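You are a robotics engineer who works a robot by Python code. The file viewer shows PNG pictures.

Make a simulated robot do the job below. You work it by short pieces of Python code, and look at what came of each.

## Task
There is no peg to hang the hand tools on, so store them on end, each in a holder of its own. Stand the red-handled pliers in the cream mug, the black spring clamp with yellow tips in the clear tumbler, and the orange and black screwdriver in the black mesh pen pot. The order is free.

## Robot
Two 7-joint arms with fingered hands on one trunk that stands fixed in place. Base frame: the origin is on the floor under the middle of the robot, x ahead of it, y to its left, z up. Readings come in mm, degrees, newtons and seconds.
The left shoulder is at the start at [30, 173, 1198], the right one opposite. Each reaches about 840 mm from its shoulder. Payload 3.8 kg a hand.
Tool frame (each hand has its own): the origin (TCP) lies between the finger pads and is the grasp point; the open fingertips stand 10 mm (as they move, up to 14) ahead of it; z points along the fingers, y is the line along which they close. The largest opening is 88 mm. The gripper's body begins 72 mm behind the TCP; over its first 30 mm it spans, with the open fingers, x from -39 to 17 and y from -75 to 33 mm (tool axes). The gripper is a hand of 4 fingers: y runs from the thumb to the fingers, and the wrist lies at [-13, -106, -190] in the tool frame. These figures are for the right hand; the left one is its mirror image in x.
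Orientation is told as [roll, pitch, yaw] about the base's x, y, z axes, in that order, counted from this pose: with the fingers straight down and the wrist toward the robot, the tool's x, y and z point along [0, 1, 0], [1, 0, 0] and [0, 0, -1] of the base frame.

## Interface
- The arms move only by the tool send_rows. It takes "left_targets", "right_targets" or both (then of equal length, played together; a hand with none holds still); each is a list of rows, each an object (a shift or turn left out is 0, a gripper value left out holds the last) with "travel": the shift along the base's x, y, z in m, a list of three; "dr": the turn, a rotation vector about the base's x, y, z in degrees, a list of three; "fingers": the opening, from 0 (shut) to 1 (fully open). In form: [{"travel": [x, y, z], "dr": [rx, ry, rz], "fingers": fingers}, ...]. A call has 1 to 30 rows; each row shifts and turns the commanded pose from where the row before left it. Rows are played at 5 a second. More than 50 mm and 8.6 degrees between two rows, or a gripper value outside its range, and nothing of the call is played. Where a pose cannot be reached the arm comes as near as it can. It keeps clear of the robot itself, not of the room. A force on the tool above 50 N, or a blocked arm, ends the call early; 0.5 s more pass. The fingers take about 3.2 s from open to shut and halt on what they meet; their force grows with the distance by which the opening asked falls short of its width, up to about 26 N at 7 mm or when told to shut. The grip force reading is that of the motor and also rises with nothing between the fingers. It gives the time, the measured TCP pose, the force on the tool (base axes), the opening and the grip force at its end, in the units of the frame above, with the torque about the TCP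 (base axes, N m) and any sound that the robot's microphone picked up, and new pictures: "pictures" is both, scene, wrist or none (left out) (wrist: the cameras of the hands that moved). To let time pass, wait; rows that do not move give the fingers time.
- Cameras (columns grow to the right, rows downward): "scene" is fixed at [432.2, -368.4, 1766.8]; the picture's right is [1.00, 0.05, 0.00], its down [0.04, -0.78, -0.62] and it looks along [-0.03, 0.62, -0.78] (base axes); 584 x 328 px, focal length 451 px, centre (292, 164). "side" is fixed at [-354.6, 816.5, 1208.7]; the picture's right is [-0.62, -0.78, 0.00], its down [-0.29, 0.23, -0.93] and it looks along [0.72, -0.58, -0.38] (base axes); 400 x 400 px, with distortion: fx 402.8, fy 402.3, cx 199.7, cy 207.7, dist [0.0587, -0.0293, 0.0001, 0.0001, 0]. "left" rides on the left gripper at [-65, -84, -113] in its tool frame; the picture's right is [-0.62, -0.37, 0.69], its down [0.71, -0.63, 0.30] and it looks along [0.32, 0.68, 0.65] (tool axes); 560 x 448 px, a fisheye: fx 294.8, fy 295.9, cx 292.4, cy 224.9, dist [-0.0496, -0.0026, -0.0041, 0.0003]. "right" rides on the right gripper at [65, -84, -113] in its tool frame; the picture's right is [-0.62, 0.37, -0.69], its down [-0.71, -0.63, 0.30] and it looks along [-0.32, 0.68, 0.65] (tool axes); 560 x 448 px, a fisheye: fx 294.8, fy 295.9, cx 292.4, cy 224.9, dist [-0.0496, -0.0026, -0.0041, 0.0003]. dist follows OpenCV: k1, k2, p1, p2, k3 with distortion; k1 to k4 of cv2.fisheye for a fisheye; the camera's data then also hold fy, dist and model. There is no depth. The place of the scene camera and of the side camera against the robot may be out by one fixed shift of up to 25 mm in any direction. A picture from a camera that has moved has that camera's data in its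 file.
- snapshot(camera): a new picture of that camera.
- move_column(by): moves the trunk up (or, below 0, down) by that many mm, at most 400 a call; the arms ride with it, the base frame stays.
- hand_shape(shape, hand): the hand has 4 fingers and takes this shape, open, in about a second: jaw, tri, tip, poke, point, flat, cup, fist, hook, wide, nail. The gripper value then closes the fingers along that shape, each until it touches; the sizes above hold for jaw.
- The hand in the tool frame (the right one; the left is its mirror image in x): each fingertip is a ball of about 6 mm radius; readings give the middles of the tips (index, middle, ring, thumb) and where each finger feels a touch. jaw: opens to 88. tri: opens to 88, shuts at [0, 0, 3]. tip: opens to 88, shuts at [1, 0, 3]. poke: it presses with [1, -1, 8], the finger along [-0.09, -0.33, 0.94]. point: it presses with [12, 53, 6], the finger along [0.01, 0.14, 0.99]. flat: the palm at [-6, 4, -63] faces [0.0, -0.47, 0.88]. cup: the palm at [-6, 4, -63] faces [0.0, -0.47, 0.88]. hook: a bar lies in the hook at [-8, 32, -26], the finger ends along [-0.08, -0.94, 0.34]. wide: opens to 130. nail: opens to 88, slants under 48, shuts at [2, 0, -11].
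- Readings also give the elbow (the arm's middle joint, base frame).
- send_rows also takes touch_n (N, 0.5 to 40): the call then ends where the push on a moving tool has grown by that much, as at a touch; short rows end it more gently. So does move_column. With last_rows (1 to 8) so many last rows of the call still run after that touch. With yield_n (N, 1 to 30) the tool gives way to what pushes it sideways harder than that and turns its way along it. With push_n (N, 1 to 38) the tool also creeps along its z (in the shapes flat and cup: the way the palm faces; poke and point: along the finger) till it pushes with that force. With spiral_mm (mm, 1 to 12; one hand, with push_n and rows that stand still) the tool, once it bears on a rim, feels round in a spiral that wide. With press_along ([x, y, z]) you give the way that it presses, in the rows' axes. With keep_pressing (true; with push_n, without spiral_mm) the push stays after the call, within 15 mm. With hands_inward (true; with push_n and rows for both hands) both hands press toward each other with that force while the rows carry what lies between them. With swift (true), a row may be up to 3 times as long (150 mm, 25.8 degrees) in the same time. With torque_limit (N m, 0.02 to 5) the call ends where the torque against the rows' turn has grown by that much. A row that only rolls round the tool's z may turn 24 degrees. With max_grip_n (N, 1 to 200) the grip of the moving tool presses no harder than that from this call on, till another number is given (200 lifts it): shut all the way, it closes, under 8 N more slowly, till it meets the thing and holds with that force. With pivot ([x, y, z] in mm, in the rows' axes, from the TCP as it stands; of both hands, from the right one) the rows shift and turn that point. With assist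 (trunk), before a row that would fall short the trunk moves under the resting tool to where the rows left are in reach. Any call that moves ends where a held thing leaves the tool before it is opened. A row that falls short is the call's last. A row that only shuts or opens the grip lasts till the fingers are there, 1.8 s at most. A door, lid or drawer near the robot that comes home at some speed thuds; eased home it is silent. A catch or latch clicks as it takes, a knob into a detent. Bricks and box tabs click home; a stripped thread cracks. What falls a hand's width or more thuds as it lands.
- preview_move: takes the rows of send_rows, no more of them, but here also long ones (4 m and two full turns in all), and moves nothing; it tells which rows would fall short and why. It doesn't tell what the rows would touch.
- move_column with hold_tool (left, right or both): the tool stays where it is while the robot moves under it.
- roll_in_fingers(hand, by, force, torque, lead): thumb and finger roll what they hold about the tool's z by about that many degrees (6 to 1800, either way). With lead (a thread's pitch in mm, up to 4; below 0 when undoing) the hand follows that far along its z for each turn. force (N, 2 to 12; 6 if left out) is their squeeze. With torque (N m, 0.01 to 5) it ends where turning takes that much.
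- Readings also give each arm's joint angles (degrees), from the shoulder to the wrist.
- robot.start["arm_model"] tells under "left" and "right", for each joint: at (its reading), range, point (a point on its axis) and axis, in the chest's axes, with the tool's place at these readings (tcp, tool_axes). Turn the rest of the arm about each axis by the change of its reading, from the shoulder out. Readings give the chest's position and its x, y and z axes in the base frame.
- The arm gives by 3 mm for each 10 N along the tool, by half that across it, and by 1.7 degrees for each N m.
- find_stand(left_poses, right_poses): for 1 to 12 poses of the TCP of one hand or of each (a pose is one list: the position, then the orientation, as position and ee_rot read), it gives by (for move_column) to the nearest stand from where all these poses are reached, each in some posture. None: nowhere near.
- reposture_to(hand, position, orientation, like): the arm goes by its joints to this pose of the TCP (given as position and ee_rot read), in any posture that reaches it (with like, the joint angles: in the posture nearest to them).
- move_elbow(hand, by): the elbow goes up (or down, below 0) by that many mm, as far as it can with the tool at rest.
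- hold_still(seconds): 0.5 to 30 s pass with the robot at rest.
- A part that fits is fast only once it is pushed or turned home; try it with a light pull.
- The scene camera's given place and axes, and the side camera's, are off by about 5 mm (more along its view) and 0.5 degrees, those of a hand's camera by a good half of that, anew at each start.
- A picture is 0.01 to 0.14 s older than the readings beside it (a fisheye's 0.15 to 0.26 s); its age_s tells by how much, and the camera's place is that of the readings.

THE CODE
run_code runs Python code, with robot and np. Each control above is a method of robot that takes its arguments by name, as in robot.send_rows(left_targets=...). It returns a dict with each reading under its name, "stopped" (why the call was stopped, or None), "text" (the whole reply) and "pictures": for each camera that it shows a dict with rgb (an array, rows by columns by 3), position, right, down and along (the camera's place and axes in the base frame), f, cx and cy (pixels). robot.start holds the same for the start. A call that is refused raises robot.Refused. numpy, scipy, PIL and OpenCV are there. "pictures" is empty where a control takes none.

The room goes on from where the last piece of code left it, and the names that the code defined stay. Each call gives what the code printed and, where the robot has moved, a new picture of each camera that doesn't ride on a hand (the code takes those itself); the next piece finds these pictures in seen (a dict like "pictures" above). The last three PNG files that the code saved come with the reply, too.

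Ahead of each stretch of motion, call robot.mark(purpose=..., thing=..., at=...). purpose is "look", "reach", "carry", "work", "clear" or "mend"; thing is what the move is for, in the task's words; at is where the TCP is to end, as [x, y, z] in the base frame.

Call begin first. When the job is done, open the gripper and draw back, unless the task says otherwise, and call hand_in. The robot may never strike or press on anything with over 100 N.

Request:
begin()

```text
The code runs in /workdir/runs/start0.
time: 0.0
left_position: [293.4, 409.5, 1037.7]
left_ee_rot: [0.0, 0.0, 0.0]
left_wrist_force: [0.5, 0.4, 0.0]
left_torque: [0.01, -0.01, 0.05]
left_opening: 87.8
left_finger_force: 0.1
left_shape: jaw
left_fingertips: [[-5.4, 48.9, 2.4], [9.5, 49.7, 3.8], [22.9, 50.4, -0.4], [-0.6, -49.9, 0.9]]
left_joint angles: [52.3, 3.6, -2.4, 136.6, -97.0, -19.7, 42.6]
left_elbow: [64.2, 325.1, 1482.3]
right_position: [590.1, -316.5, 1108.1]
right_ee_rot: [0.1, 0.1, 0.0]
right_wrist_force: [-0.1, -0.7, -0.4]
right_torque: [0.02, -0.01, -0.01]
right_opening: 87.9
right_finger_force: 0.0
right_shape: jaw
right_fingertips: [[4.8, 49.3, 2.2], [-8.8, 50.2, 3.5], [-22.8, 49.6, -0.1], [-0.1, -49.8, 1.1]]
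right_joint angles: [2.2, 30.4, -16.4, 89.7, 2.6, 20.1, -22.2]
right_elbow: [222.9, -276.6, 1435.3]
trunk travel left (down, up): [-204.0, 386.0]
chest position: [-0.3, -1.1, 1197.4]
chest axes: [[1.0, 0.0004, -0.0002], [-0.0004, 1.0, 0.0], [0.0002, 0.0, 1.0]]
at 0 s; pictures: scene, side
```

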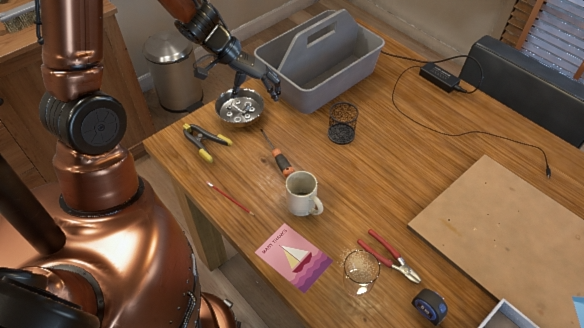

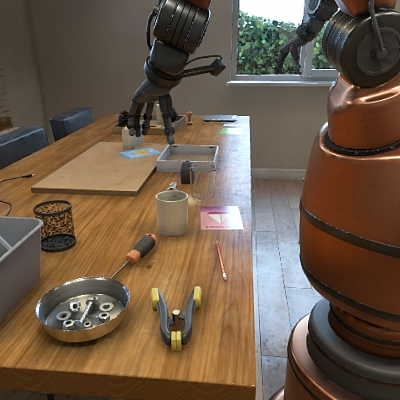

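```python
import numpy as np, cv2
from PIL import Image
print(robot.start.keys())
for k,v in robot.start.items():
    if k not in('pictures','text'): print(k,v)
P={}
for c in ['scene','side','left','right']:
    r=robot.snapshot(camera=c)
    p=r['pictures'][c]; P[c]=p
    print(c,{k:v for k,v in p.items() if k!='rgb'})
def save(name,img,s=1,box=None):
    if box: img=img[box[1]:box[3],box[0]:box[2]]
    im=Image.fromarray(img); im=im.resize((int(im.width*s),int(im.height*s)),Image.LANCZOS); im.save(name)
save('a.png',P['scene']['rgb'],3)
save('b.png',P['left']['rgb'],2)
save('c.png',P['right']['rgb'],2)
```

```text
dict_keys(['stopped', 'text', 'time', 'left_position', 'left_ee_rot', 'left_wrist_force', 'left_torque', 'left_opening', 'left_finger_force', 'left_shape', 'left_fingertips', 'left_joint angles', 'left_elbow', 'right_position', 'right_ee_rot', 'right_wrist_force', 'right_torque', 'right_opening', 'right_finger_force', 'right_shape', 'right_fingertips', 'right_joint angles', 'right_elbow', 'trunk travel left (down, up)', 'chest position', 'chest axes', 'pictures', 'arm_model'])
stopped None
time 0.0
left_position [293.4, 409.5, 1037.7]
left_ee_rot [0.0, 0.0, 0.0]
left_wrist_force [0.5, 0.4, 0.0]
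left_torque [0.01, -0.01, 0.05]
left_opening 87.8
left_finger_force 0.1
left_shape jaw
left_fingertips [[-5.4, 48.9, 2.4], [9.5, 49.7, 3.8], [22.9, 50.4, -0.4], [-0.6, -49.9, 0.9]]
left_joint angles [52.3, 3.6, -2.4, 136.6, -97.0, -19.7, 42.6]
left_elbow [64.2, 325.1, 1482.3]
right_position [590.1, -316.5, 1108.1]
right_ee_rot [0.1, 0.1, 0.0]
right_wrist_force [-0.1, -0.7, -0.4]
right_torque [0.02, -0.01, -0.01]
right_opening 87.9
right_finger_force 0.0
right_shape jaw
right_fingertips [[4.8, 49.3, 2.2], [-8.8, 50.2, 3.5], [-22.8, 49.6, -0.1], [-0.1, -49.8, 1.1]]
right_joint angles [2.2, 30.4, -16.4, 89.7, 2.6, 20.1, -22.2]
right_elbow [222.9, -276.6, 1435.3]
trunk travel left (down, up) [-204.0, 386.0]
chest position [-0.3, -1.1, 1197.4]
chest axes [[1.0, 0.0004, -0.0002], [-0.0004, 1.0, 0.0], [0.0002, 0.0, 1.0]]
arm_model {'left': {'at': [52.32, 3.61, -2.44, 136.56, -97.0, -19.75, 42.64], 'range': [[-129.0, 129.0], [-84.0, 118.0], [-147.0, 147.0], [2.0, 147.0], [-164.0, 164.0], [-115.0, 115.0], [-172.0, 172.0]], 'point': [[29.8, 119.2, -148.3], [29.7, 173.4, 0.3], [33.4, 211.0, 89.3], [62.5, 325.2, 285.0], [113.4, 375.7, 212.9], [187.9, 422.1, 30.6], [230.0, 422.1, -25.3]], 'axis': [[-0.0002, 0.3429, 0.9394], [-0.7914, 0.5742, -0.2098], [-0.0383, -0.3891, -0.9204], [-0.8166, 0.543, -0.1955], [-0.3681, -0.2291, 0.9011], [0.5407, 0.7357, 0.408], [-0.6021, -0.0003, 0.7985]], 'slides': [False, False, False, False, False, False, False], 'tcp': [293.8, 409.6, -159.2], 'tool_axes': [[-0.0002, 1.0, 0.0002], [1.0, 0.0002, 0.0003], [0.0003, 0.0002, -1.0]]}, 'right': {'at': [2.21, 30.44, -16.37, 89.65, 2.58, 20.06, -22.22], 'range': [[-129.0, 129.0], [-84.0, 118.0], [-147.0, 147.0], [2.0, 147.0], [-164.0, 164.0], [-115.0, 115.0], [-172.0, 172.0]], 'point': [[29.8, -119.3, -148.3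], [29.7, -173.5, 0.3], [78.7, -203.9, 78.0], [221.8, -279.3, 239.2], [317.6, -302.7, 214.6], [483.3, -329.0, 101.5], [525.5, -329.0, 45.6]], 'axis': [[0.0002, 0.3429, -0.9394], [0.0385, 0.9387, 0.3427], [0.506, -0.314, 0.8033], [0.2797, 0.9408, 0.1916], [0.819, -0.1297, -0.559], [0.302, 0.9257, 0.2277], [0.6019, 0.0001, -0.7986]], 'slides': [False, False, False, False, False, False, False], 'tcp': [589.3, -316.3, -88.3], 'tool_axes': [[0.0, 1.0, 0.0001], [1.0, 0.0, 0.0001], [0.0001, 0.0001, -1.0]]}}
scene {'position': array([ 432.2, -368.4, 1766.8]), 'right': array([0.9988, 0.0489, 0.    ]), 'down': array([ 0.0384, -0.7837, -0.62  ]), 'along': array([-0.0303,  0.6192, -0.7846]), 'f': 450.6, 'cx': 292.0, 'cy': 164.0, 'age_s': 0.027}
side {'position': array([-354.6,  816.5, 1208.7]), 'right': array([-0.6248, -0.7808,  0.    ]), 'down': array([-0.2936,  0.235 , -0.9266]), 'along': array([ 0.7235, -0.5789, -0.3761]), 'f': 402.8, 'cx': 199.7, 'cy': 207.7, 'fy': 402.3, 'dist': array([ 0.0587, -0.0293,  0.0001,  0.0001,  0.    ]), 'model': 'radial', 'age_s': 0.049}
left {'position': array([ 210.5,  345.4, 1151.1]), 'right': array([-0.3695, -0.6204, -0.6917]), 'down': array([-0.6301,  0.7144, -0.3042]), 'along': array([ 0.683 ,  0.3236, -0.6549]), 'f': 294.8, 'cx': 292.4, 'cy': 224.9, 'fy': 295.9, 'dist': array([-0.0496, -0.0026, -0.0041,  0.0003]), 'model': 'fisheye', 'age_s': 0.245}
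right {'position': array([ 506. , -252.1, 1220.6]), 'right': array([ 0.3681, -0.6195,  0.6934]), 'down': array([-0.6299, -0.7147, -0.3041]), 'along': array([ 0.684 , -0.3247, -0.6533]), 'f': 294.8, 'cx': 292.4, 'cy': 224.9, 'fy': 295.9, 'dist': array([-0.0496, -0.0026, -0.0041,  0.0003]), 'model': 'fisheye', 'age_s': 0.168}
at 0 s; pictures: a.png, b.png, c.png
```

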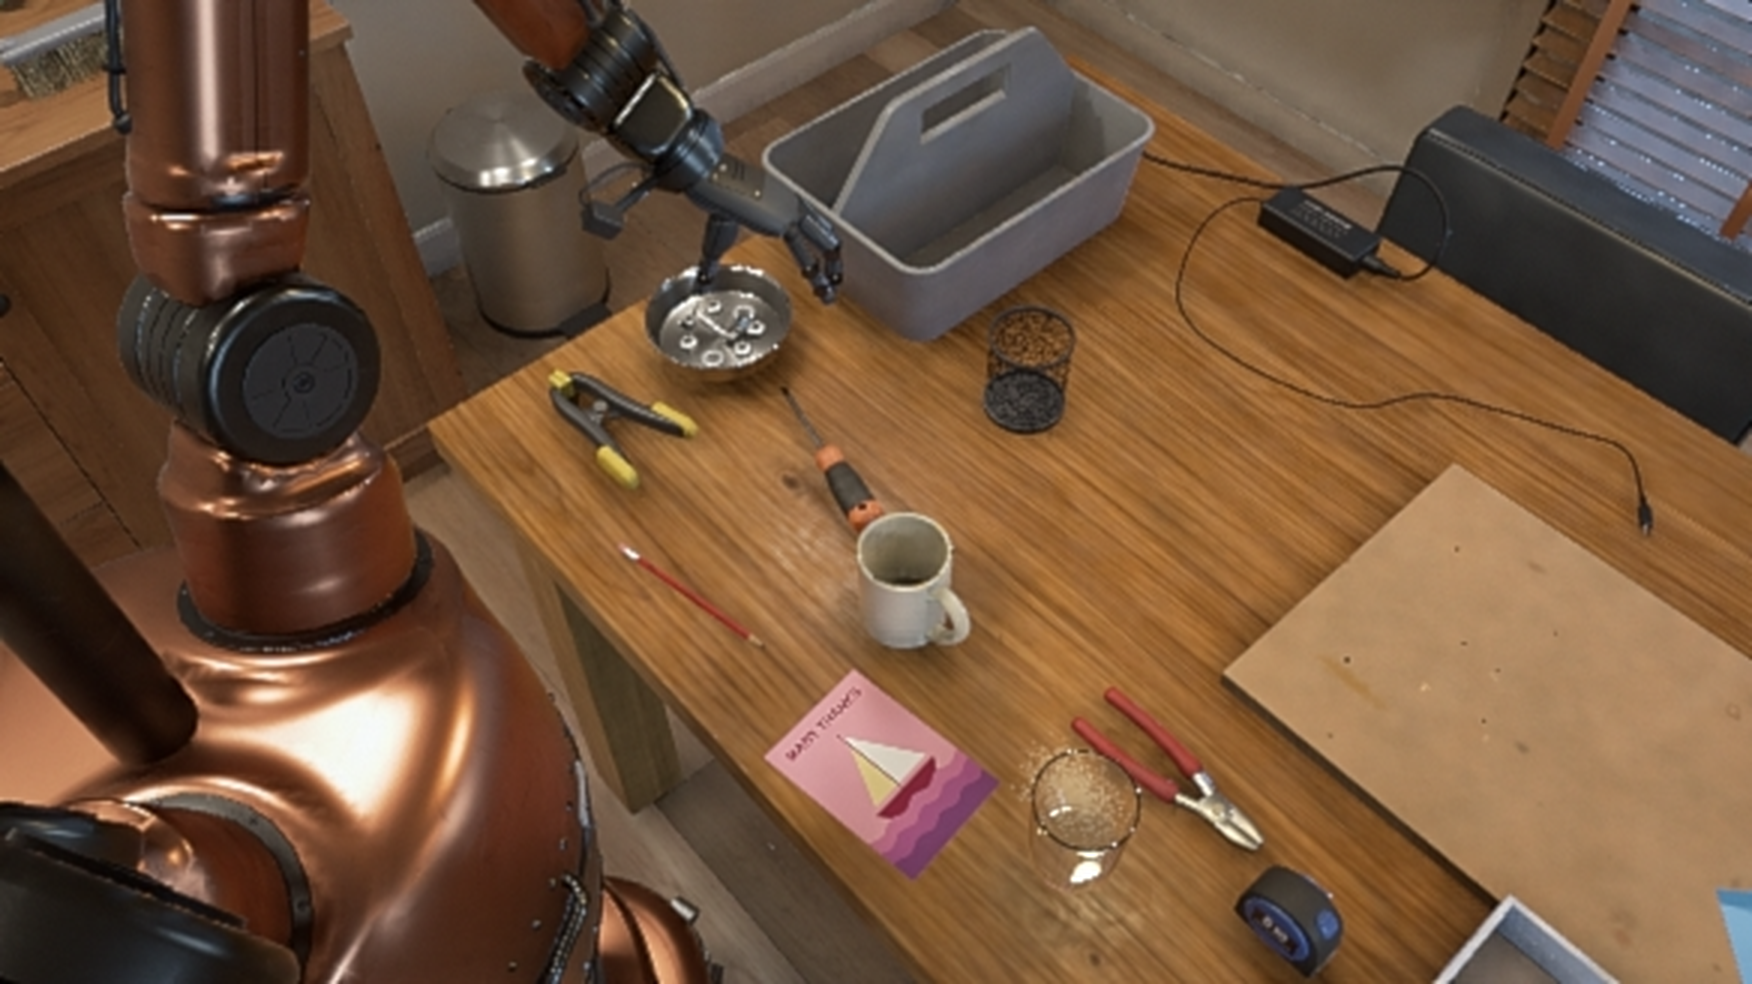

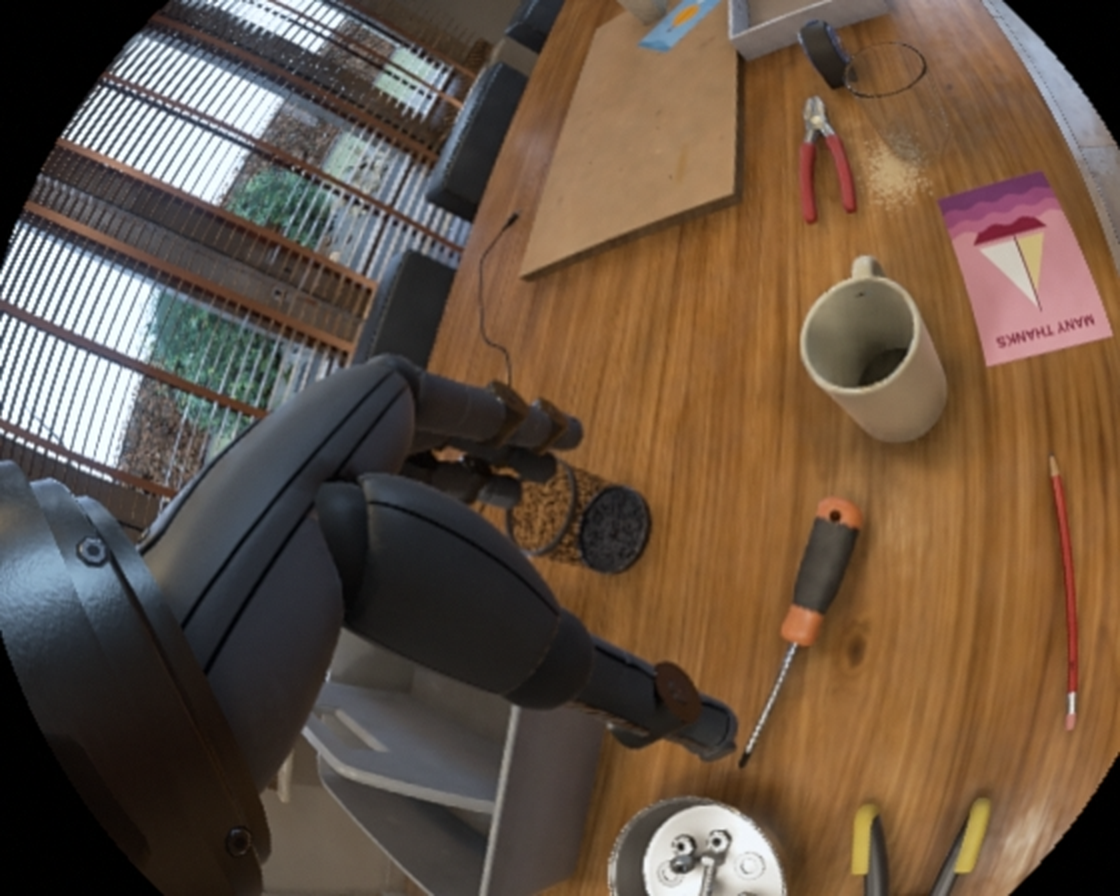

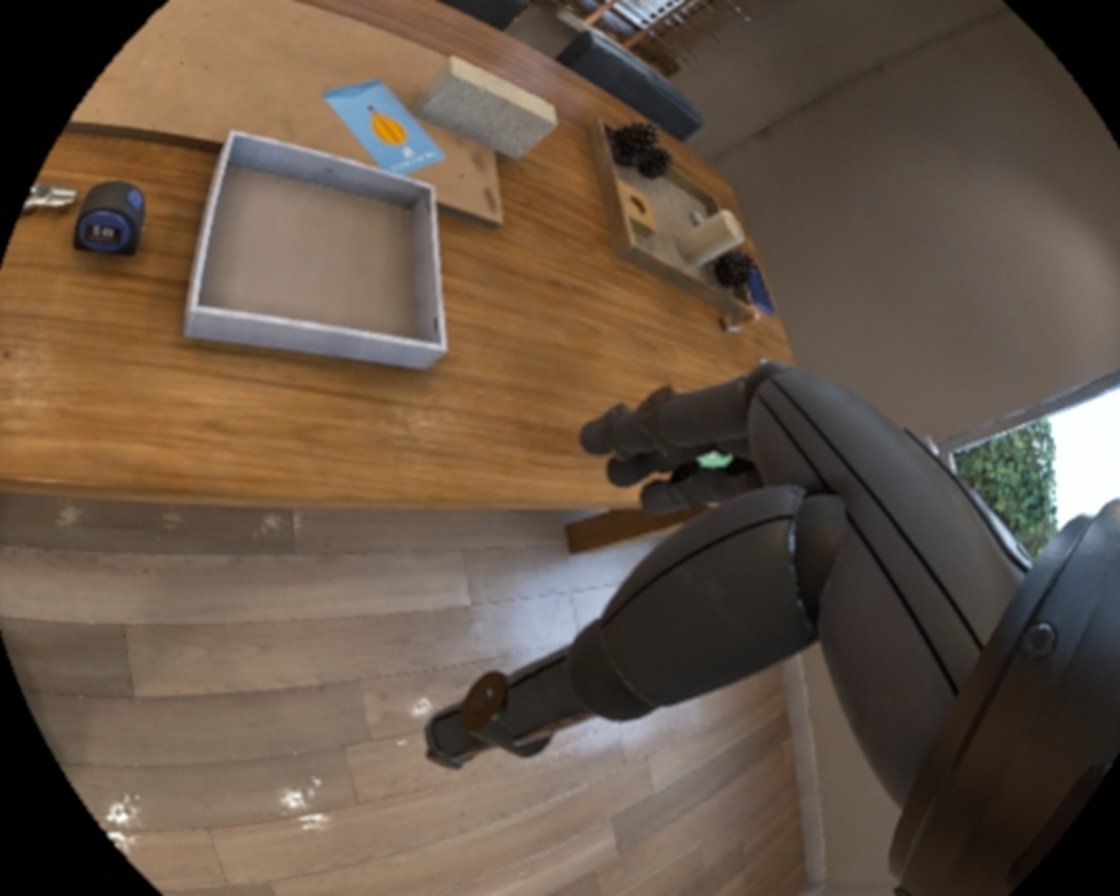

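```python
def avgshot(c,n=8):
    ims=[];
    for i in range(n):
        p=robot.snapshot(camera=c)['pictures'][c]; ims.append(p['rgb'].astype(float))
    p=dict(p); p['rgb']=np.clip(np.mean(ims,0),0,255).astype(np.uint8); return p
P0={c:avgshot(c) for c in ['scene','side','left','right']}
def ray(p,u,v):
    K=np.array([[p['f'],0,p['cx']],[0,p.get('fy',p['f']),p['cy']],[0,0,1.]])
    pt=np.array([[[u,v]]],float)
    m=p.get('model')
    if m=='fisheye': x,y=cv2.fisheye.undistortPoints(pt,K,np.array(p['dist'],float))[0,0]
    elif m=='radial': x,y=cv2.undistortPoints(pt,K,np.array(p['dist'],float))[0,0]
    else: x,y=(u-p['cx'])/p['f'],(v-p['cy'])/p['f']
    d=x*np.array(p['right'])+y*np.array(p['down'])+np.array(p['along'])
    return np.array(p['position'],float),d/np.linalg.norm(d)
def proj(p,X):
    X=np.atleast_2d(np.array(X,float))-p['position']
    c=np.stack([X@p['right'],X@p['down'],X@p['along']],1)
    m=p.get('model'); fy=p.get('fy',p['f'])
    if m=='fisheye':
        r=np.hypot(c[:,0],c[:,1]); th=np.arctan2(r,c[:,2]); k=p['dist']
        td=th*(1+k[0]*th**2+k[1]*th**4+k[2]*th**6+k[3]*th**8)
        x=td*c[:,0]/np.maximum(r,1e-9); y=td*c[:,1]/np.maximum(r,1e-9)
    else:
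        x=c[:,0]/c[:,2]; y=c[:,1]/c[:,2]
        if m=='radial':
            k=p['dist']; r2=x*x+y*y; s=1+k[0]*r2+k[1]*r2**2+k[4]*r2**3
            x,y=x*s+2*k[2]*x*y+k[3]*(r2+2*x*x), y*s+k[2]*(r2+2*y*y)+2*k[3]*x*y
    return np.stack([p['cx']+p['f']*x,p['cy']+fy*y],1)
def onz(p,u,v,z):
    o,d=ray(p,u,v); return o+d*(z-o[2])/d[2]
def tri(*obs):
    A=np.zeros((3,3));b=np.zeros(3);R=[]
    for p,u,v in obs:
        o,d=ray(p,u,v); M=np.eye(3)-np.outer(d,d); A+=M;b+=M@o;R.append((o,M))
    X=np.linalg.solve(A,b)
    return X.round(1),[round(float(np.linalg.norm(M@(X-o))),1) for o,M in R]
from PIL import ImageDraw
def crop(name,p,box,s=8,pts=None,grid=10,lines=None):
    img=p['rgb'][box[1]:box[3],box[0]:box[2]]
    im=Image.fromarray(img).resize((img.shape[1]*s,img.shape[0]*s),Image.BICUBIC)
    d=ImageDraw.Draw(im)
    f=lambda u,v:((u-box[0]+.5)*s,(v-box[1]+.5)*s)
    if grid:
        for u in range(-(-box[0]//grid)*grid,box[2],grid):
            x=f(u,0)[0]; d.line([x,0,x,8],fill=(0,255,255)); d.text((x+2,8),str(u),fill=(0,255,255))
            for v in range(-(-box[1]//grid)*grid,box[3],grid):
                y=f(u,v)[1]; d.ellipse([x-1,y-1,x+1,y+1],fill=(0,255,255))
        for v in range(-(-box[1]//grid)*grid,box[3],grid):
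            y=f(0,v)[1]; d.line([0,y,8,y],fill=(0,255,255)); d.text((10,y-5),str(v),fill=(0,255,255))
    if pts is not None:
        for u,v in proj(p,pts):
            x,y=f(u,v); d.ellipse([x-2,y-2,x+2,y+2],fill=(0,255,0))
    if lines is not None:
        for L in lines:
            d.line([f(u,v) for u,v in proj(p,L)],fill=(0,255,0),width=1)
    im.save(name); return im
crop('a.png',P0['side'],(20,130,260,370),6)
crop('b.png',P0['scene'],(170,85,380,230),8)
crop('c.png',P0['scene'],(245,210,460,328),8)
print(robot.snapshot(camera='side')['time'] if 'time' in robot.snapshot(camera='side') else '')
```

```text
at 0 s; pictures: a.png, b.png, c.png
```

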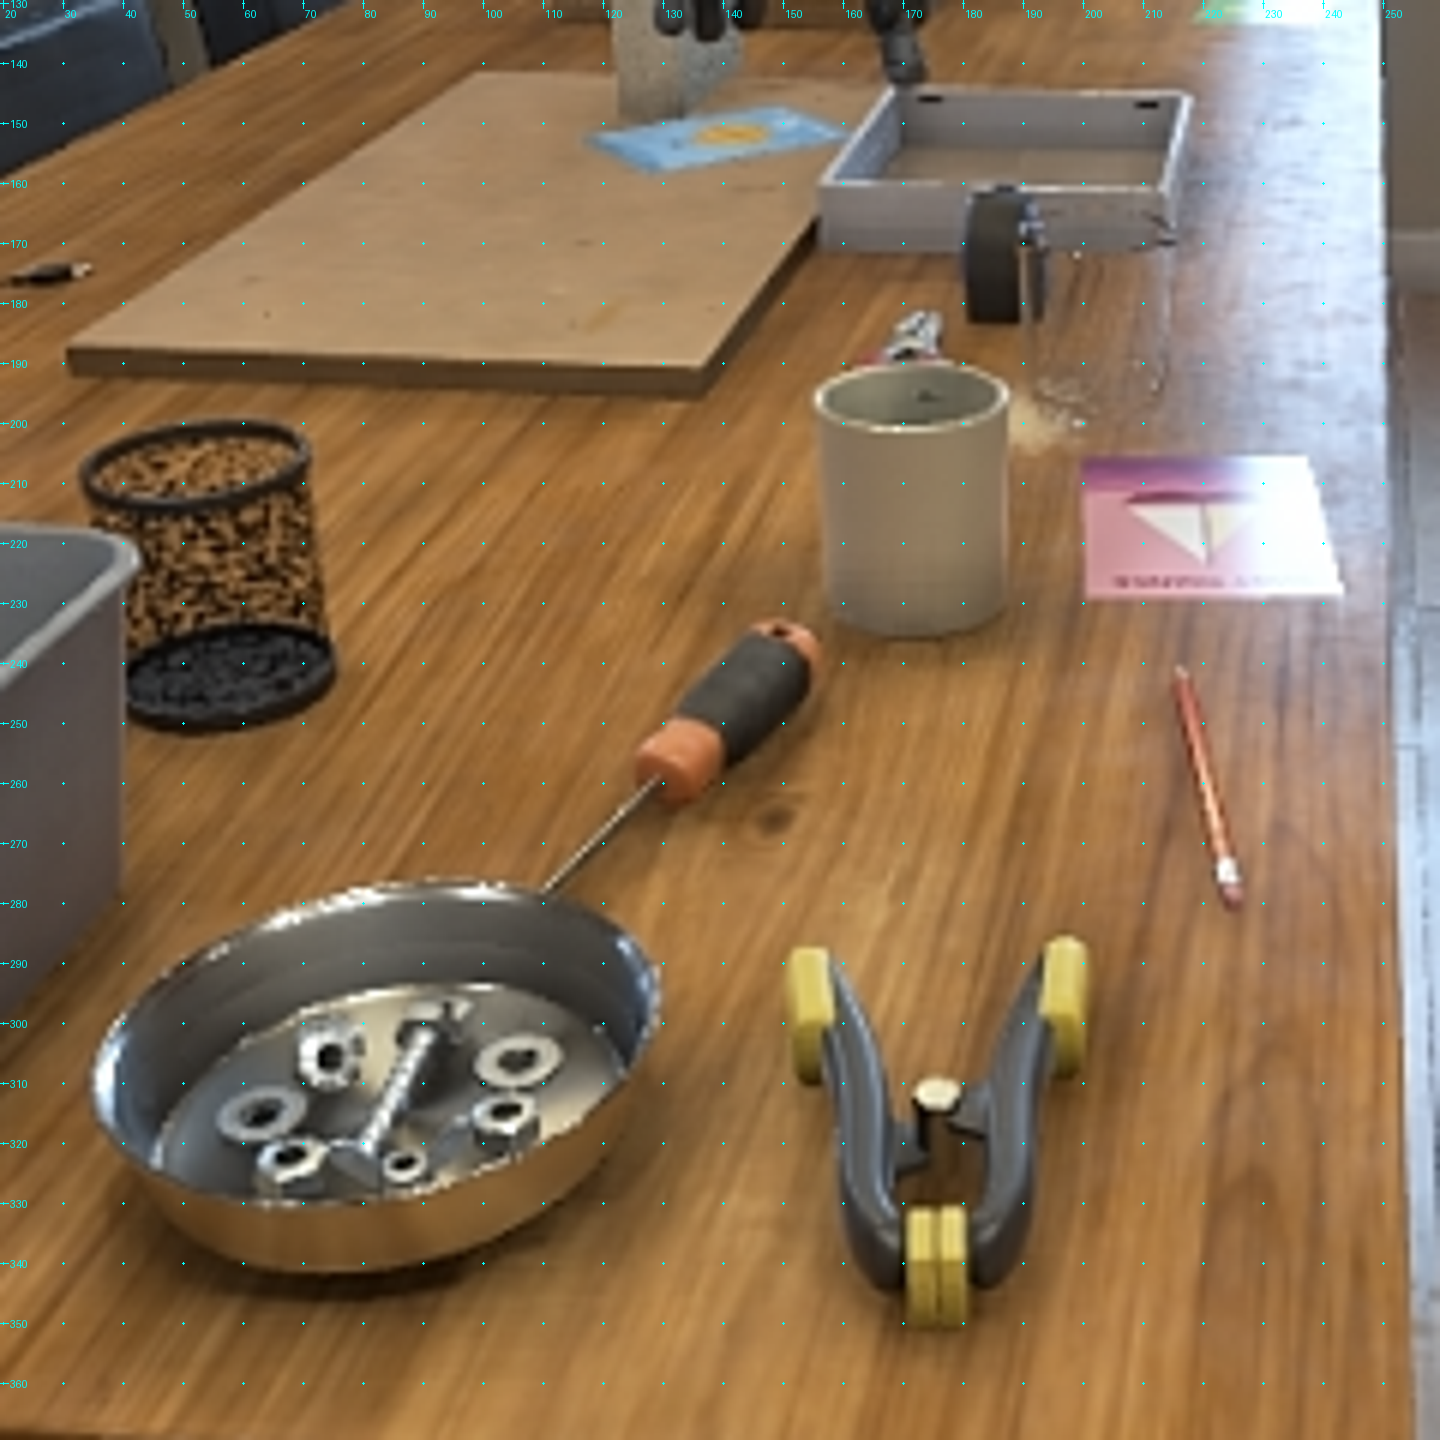

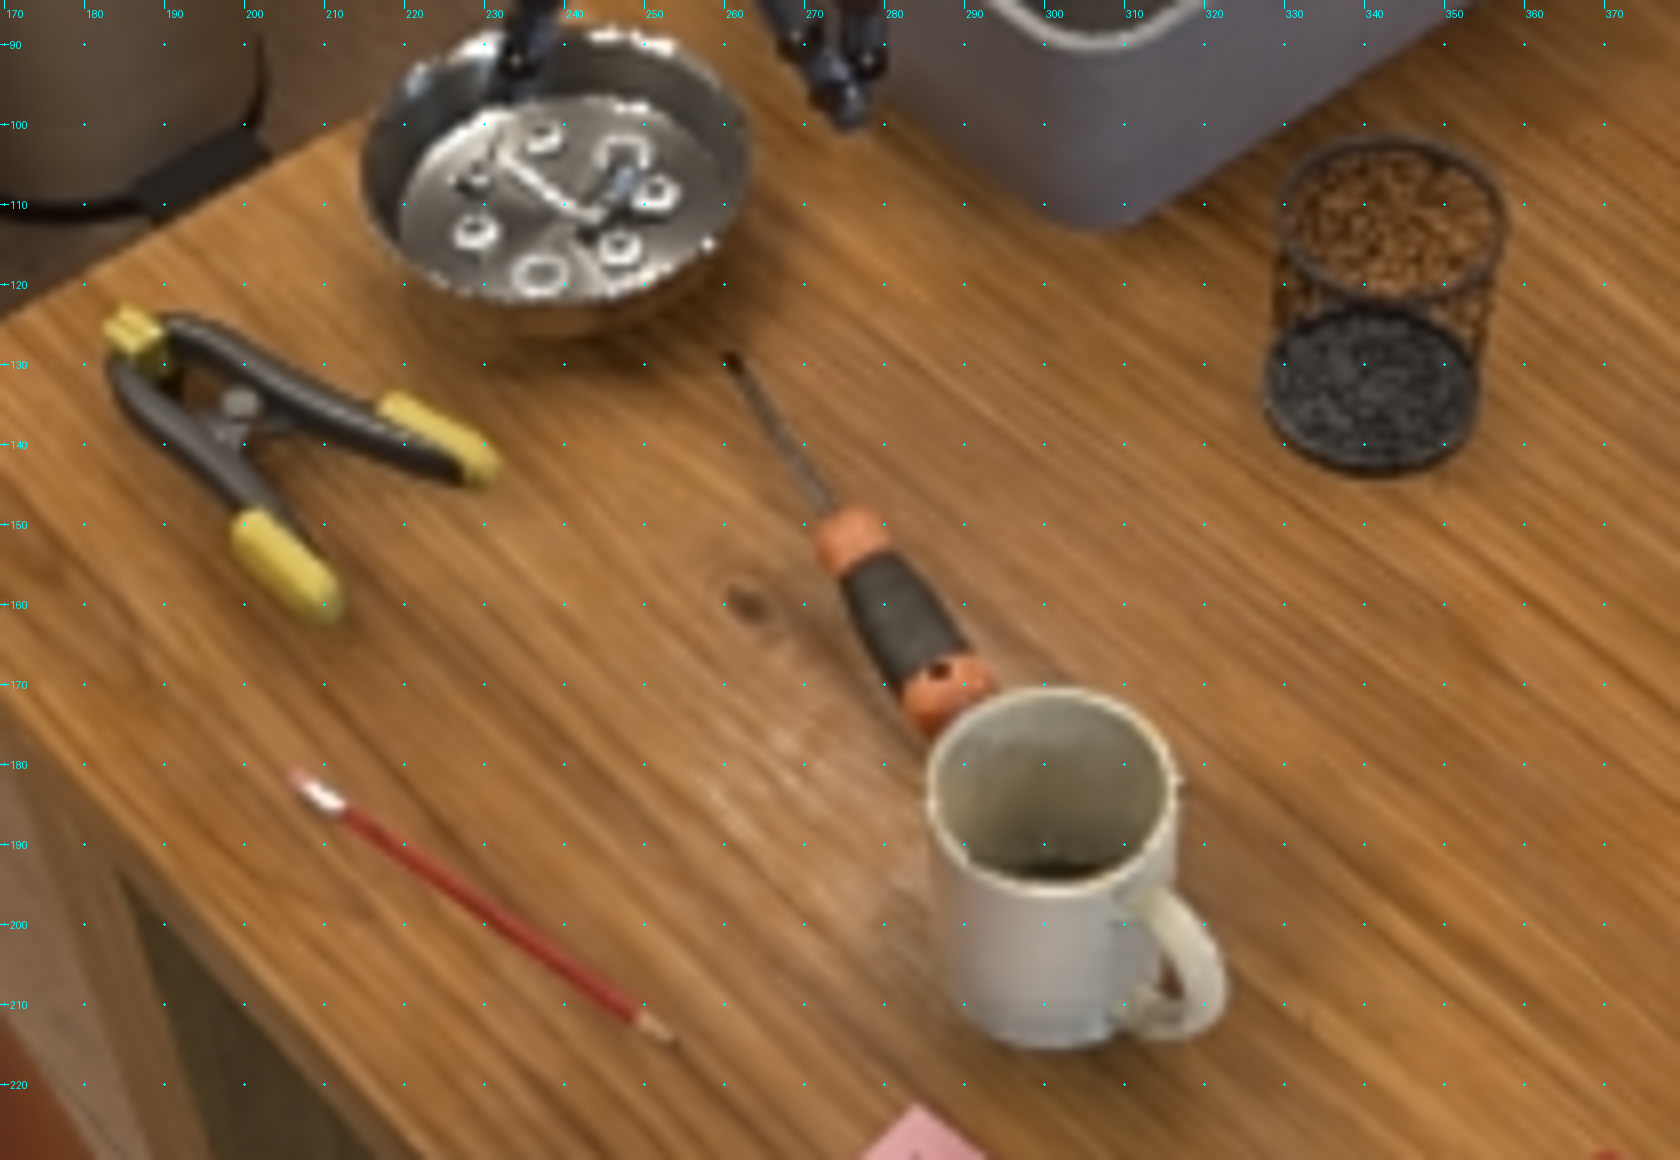

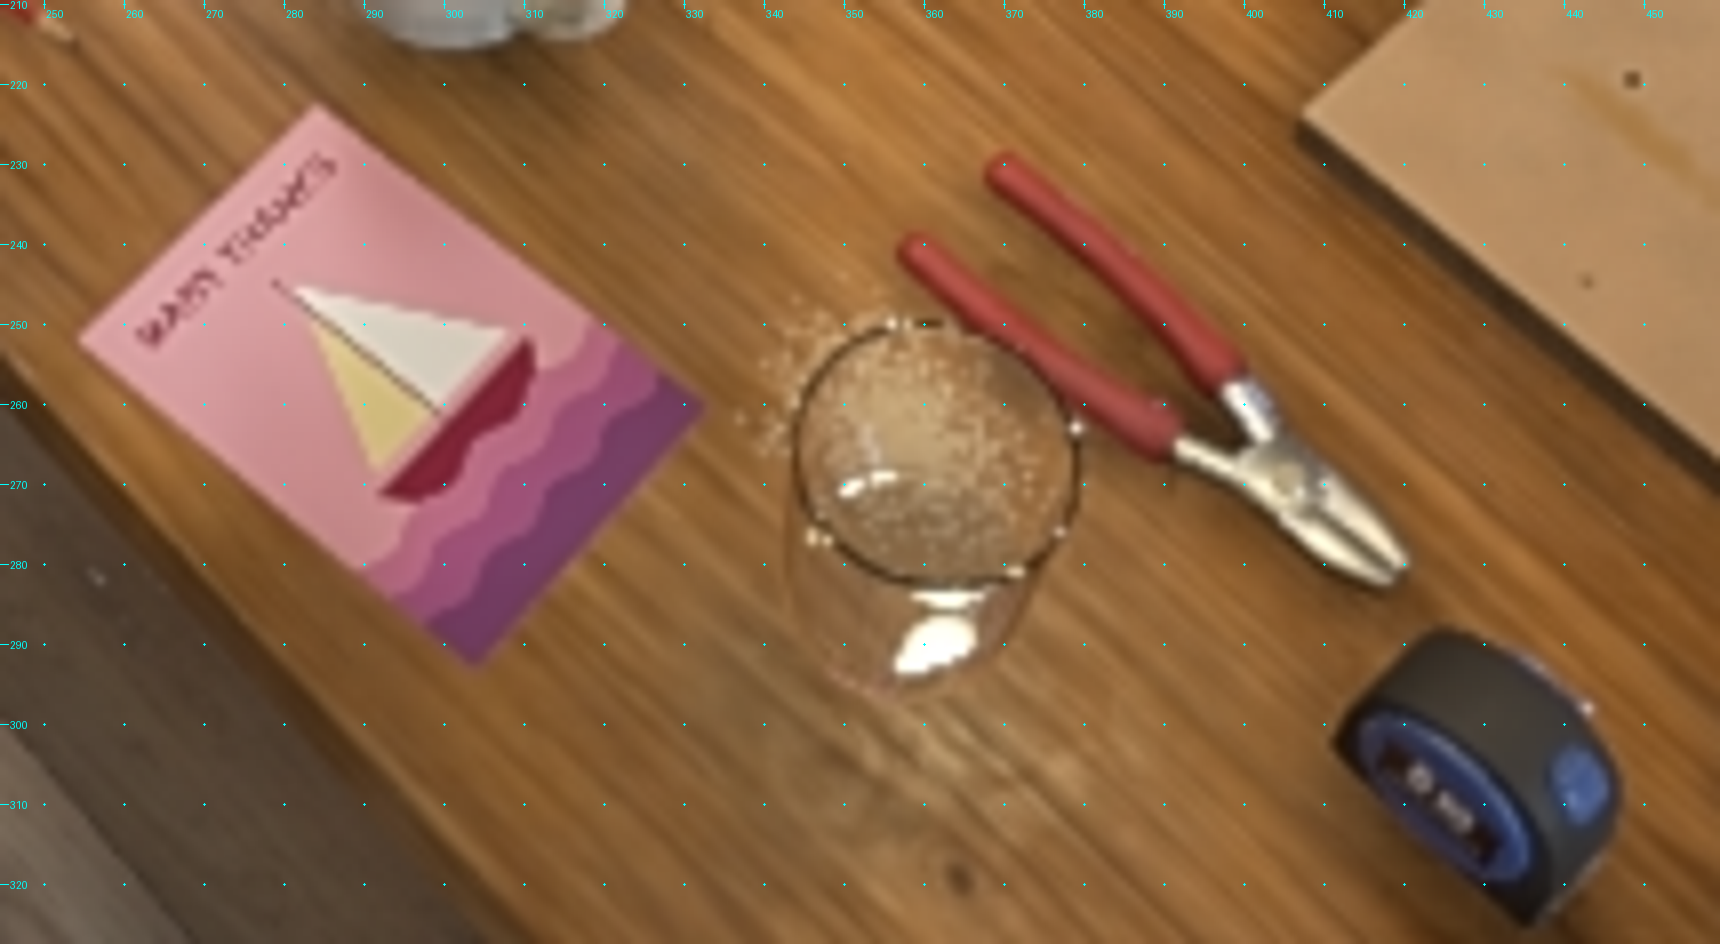

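```python
crop('a.png',P0['left'],(350,0,560,230),7)
crop('b.png',P0['left'],(240,215,560,448),5)
crop('c.png',P0['right'],(0,20,260,200),6)
```

```text
at 0 s; pictures: a.png, b.png, c.png
```

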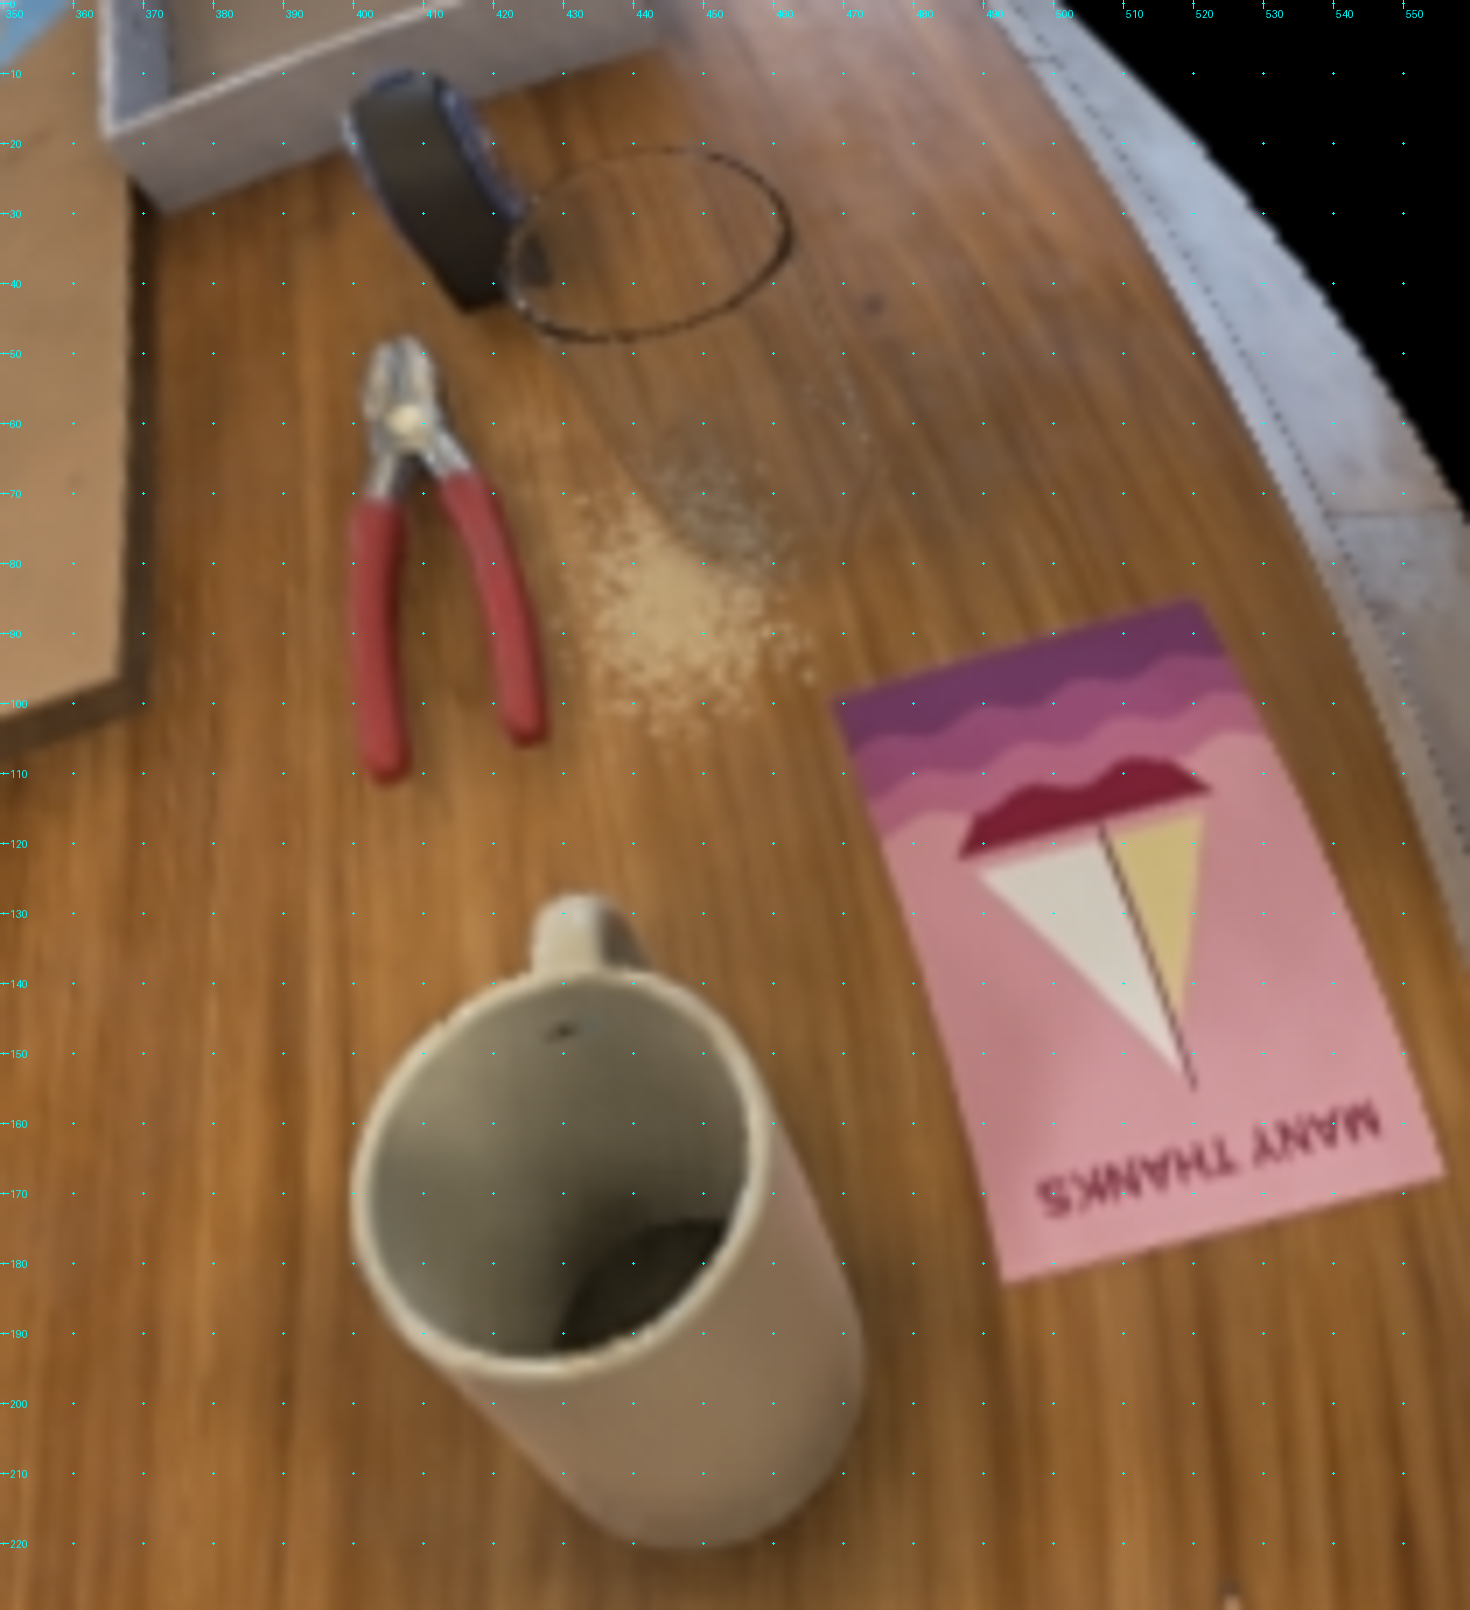

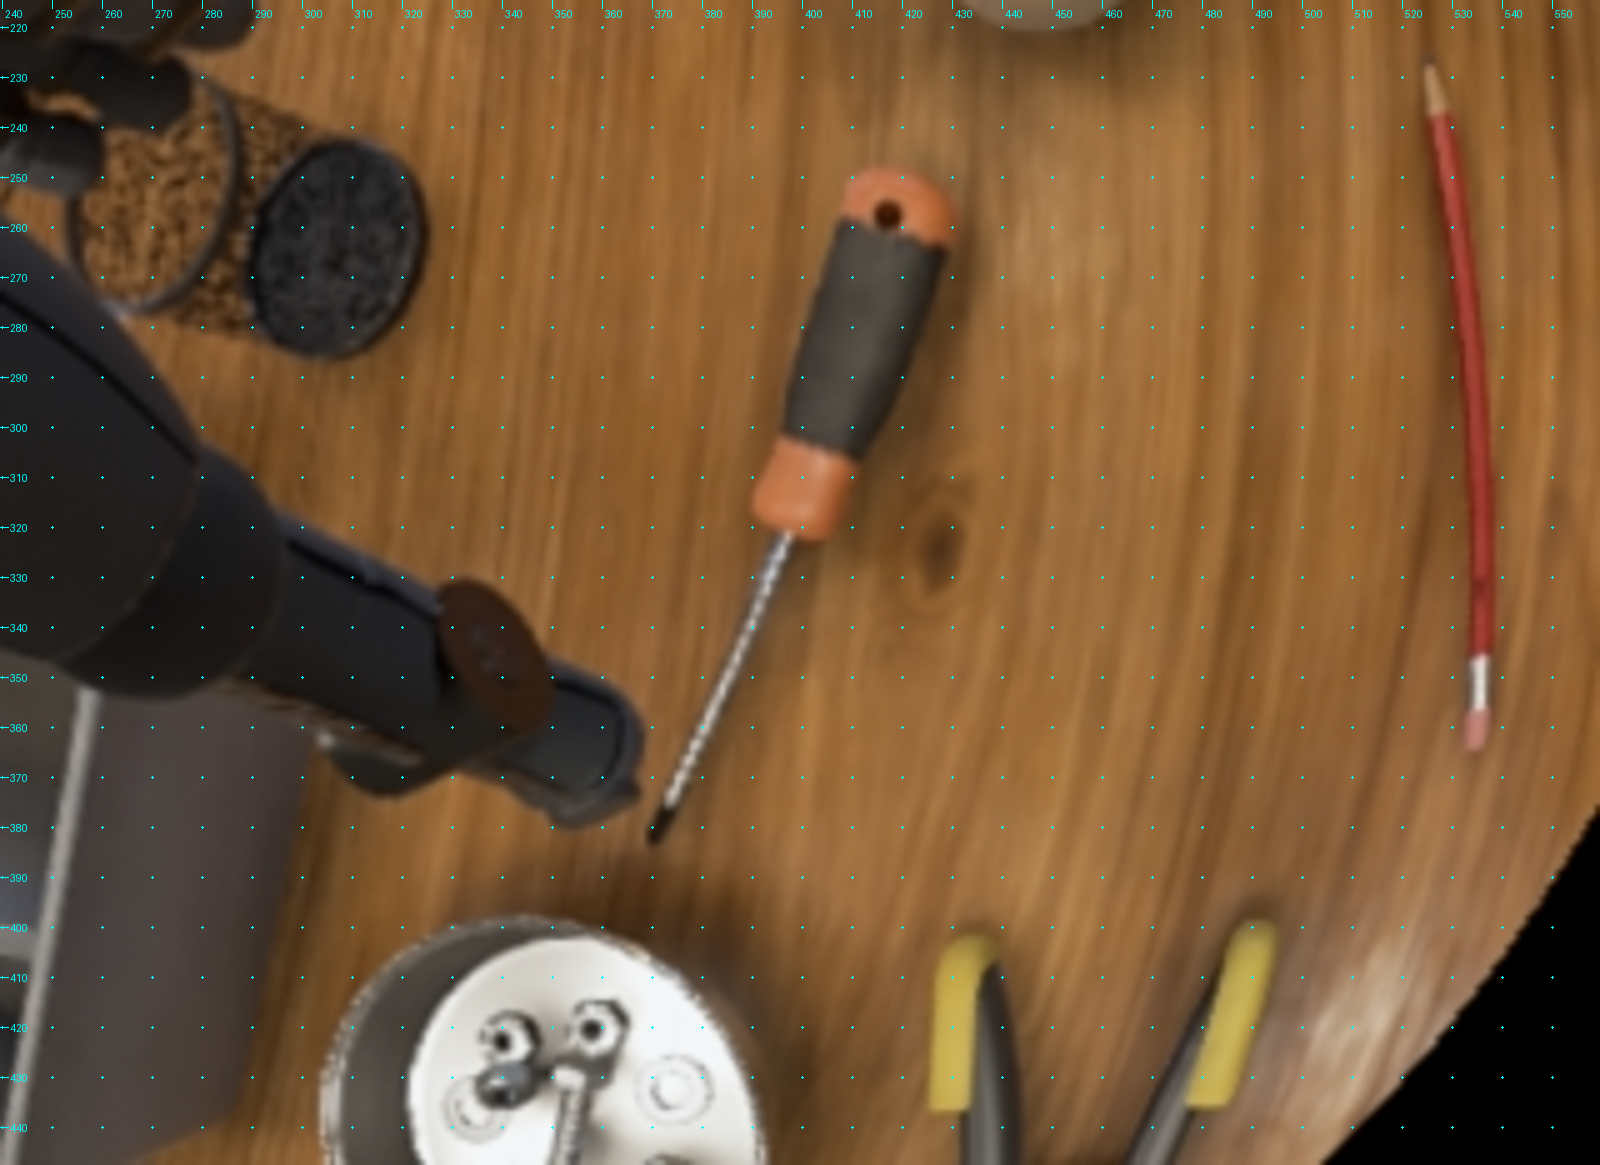

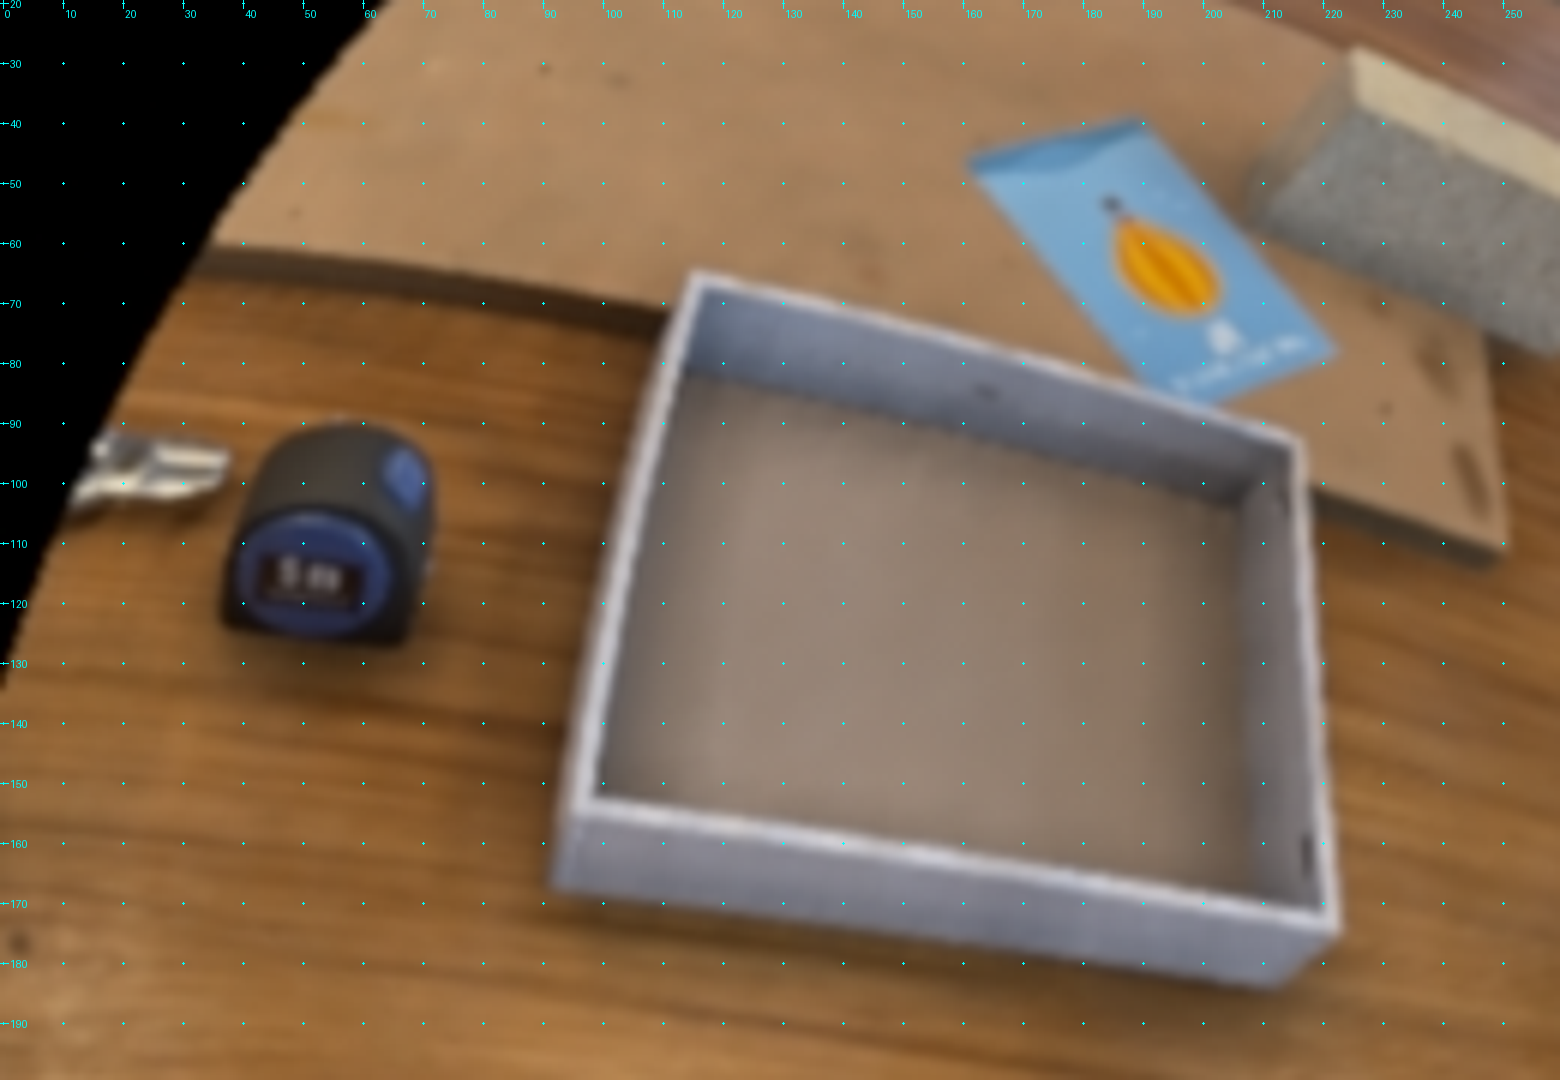

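```python
crop('a.png',P0['scene'],(390,130,584,328),7)
crop('b.png',P0['left'],(230,0,400,160),8)
i1=crop('c.png',P0['side'],(105,70,195,160),9)
i2=crop('c.png',P0['scene'],(190,20,290,110),9)
def hcat(name,*ims):
    W=sum(i.width for i in ims);H=max(i.height for i in ims);o=Image.new('RGB',(W,H));x=0
    for i in ims:o.paste(i,(x,0));x+=i.width
    o.save(name)
hcat('c.png',i1,i2)
```

```text
at 0 s; pictures: a.png, b.png, c.png
```

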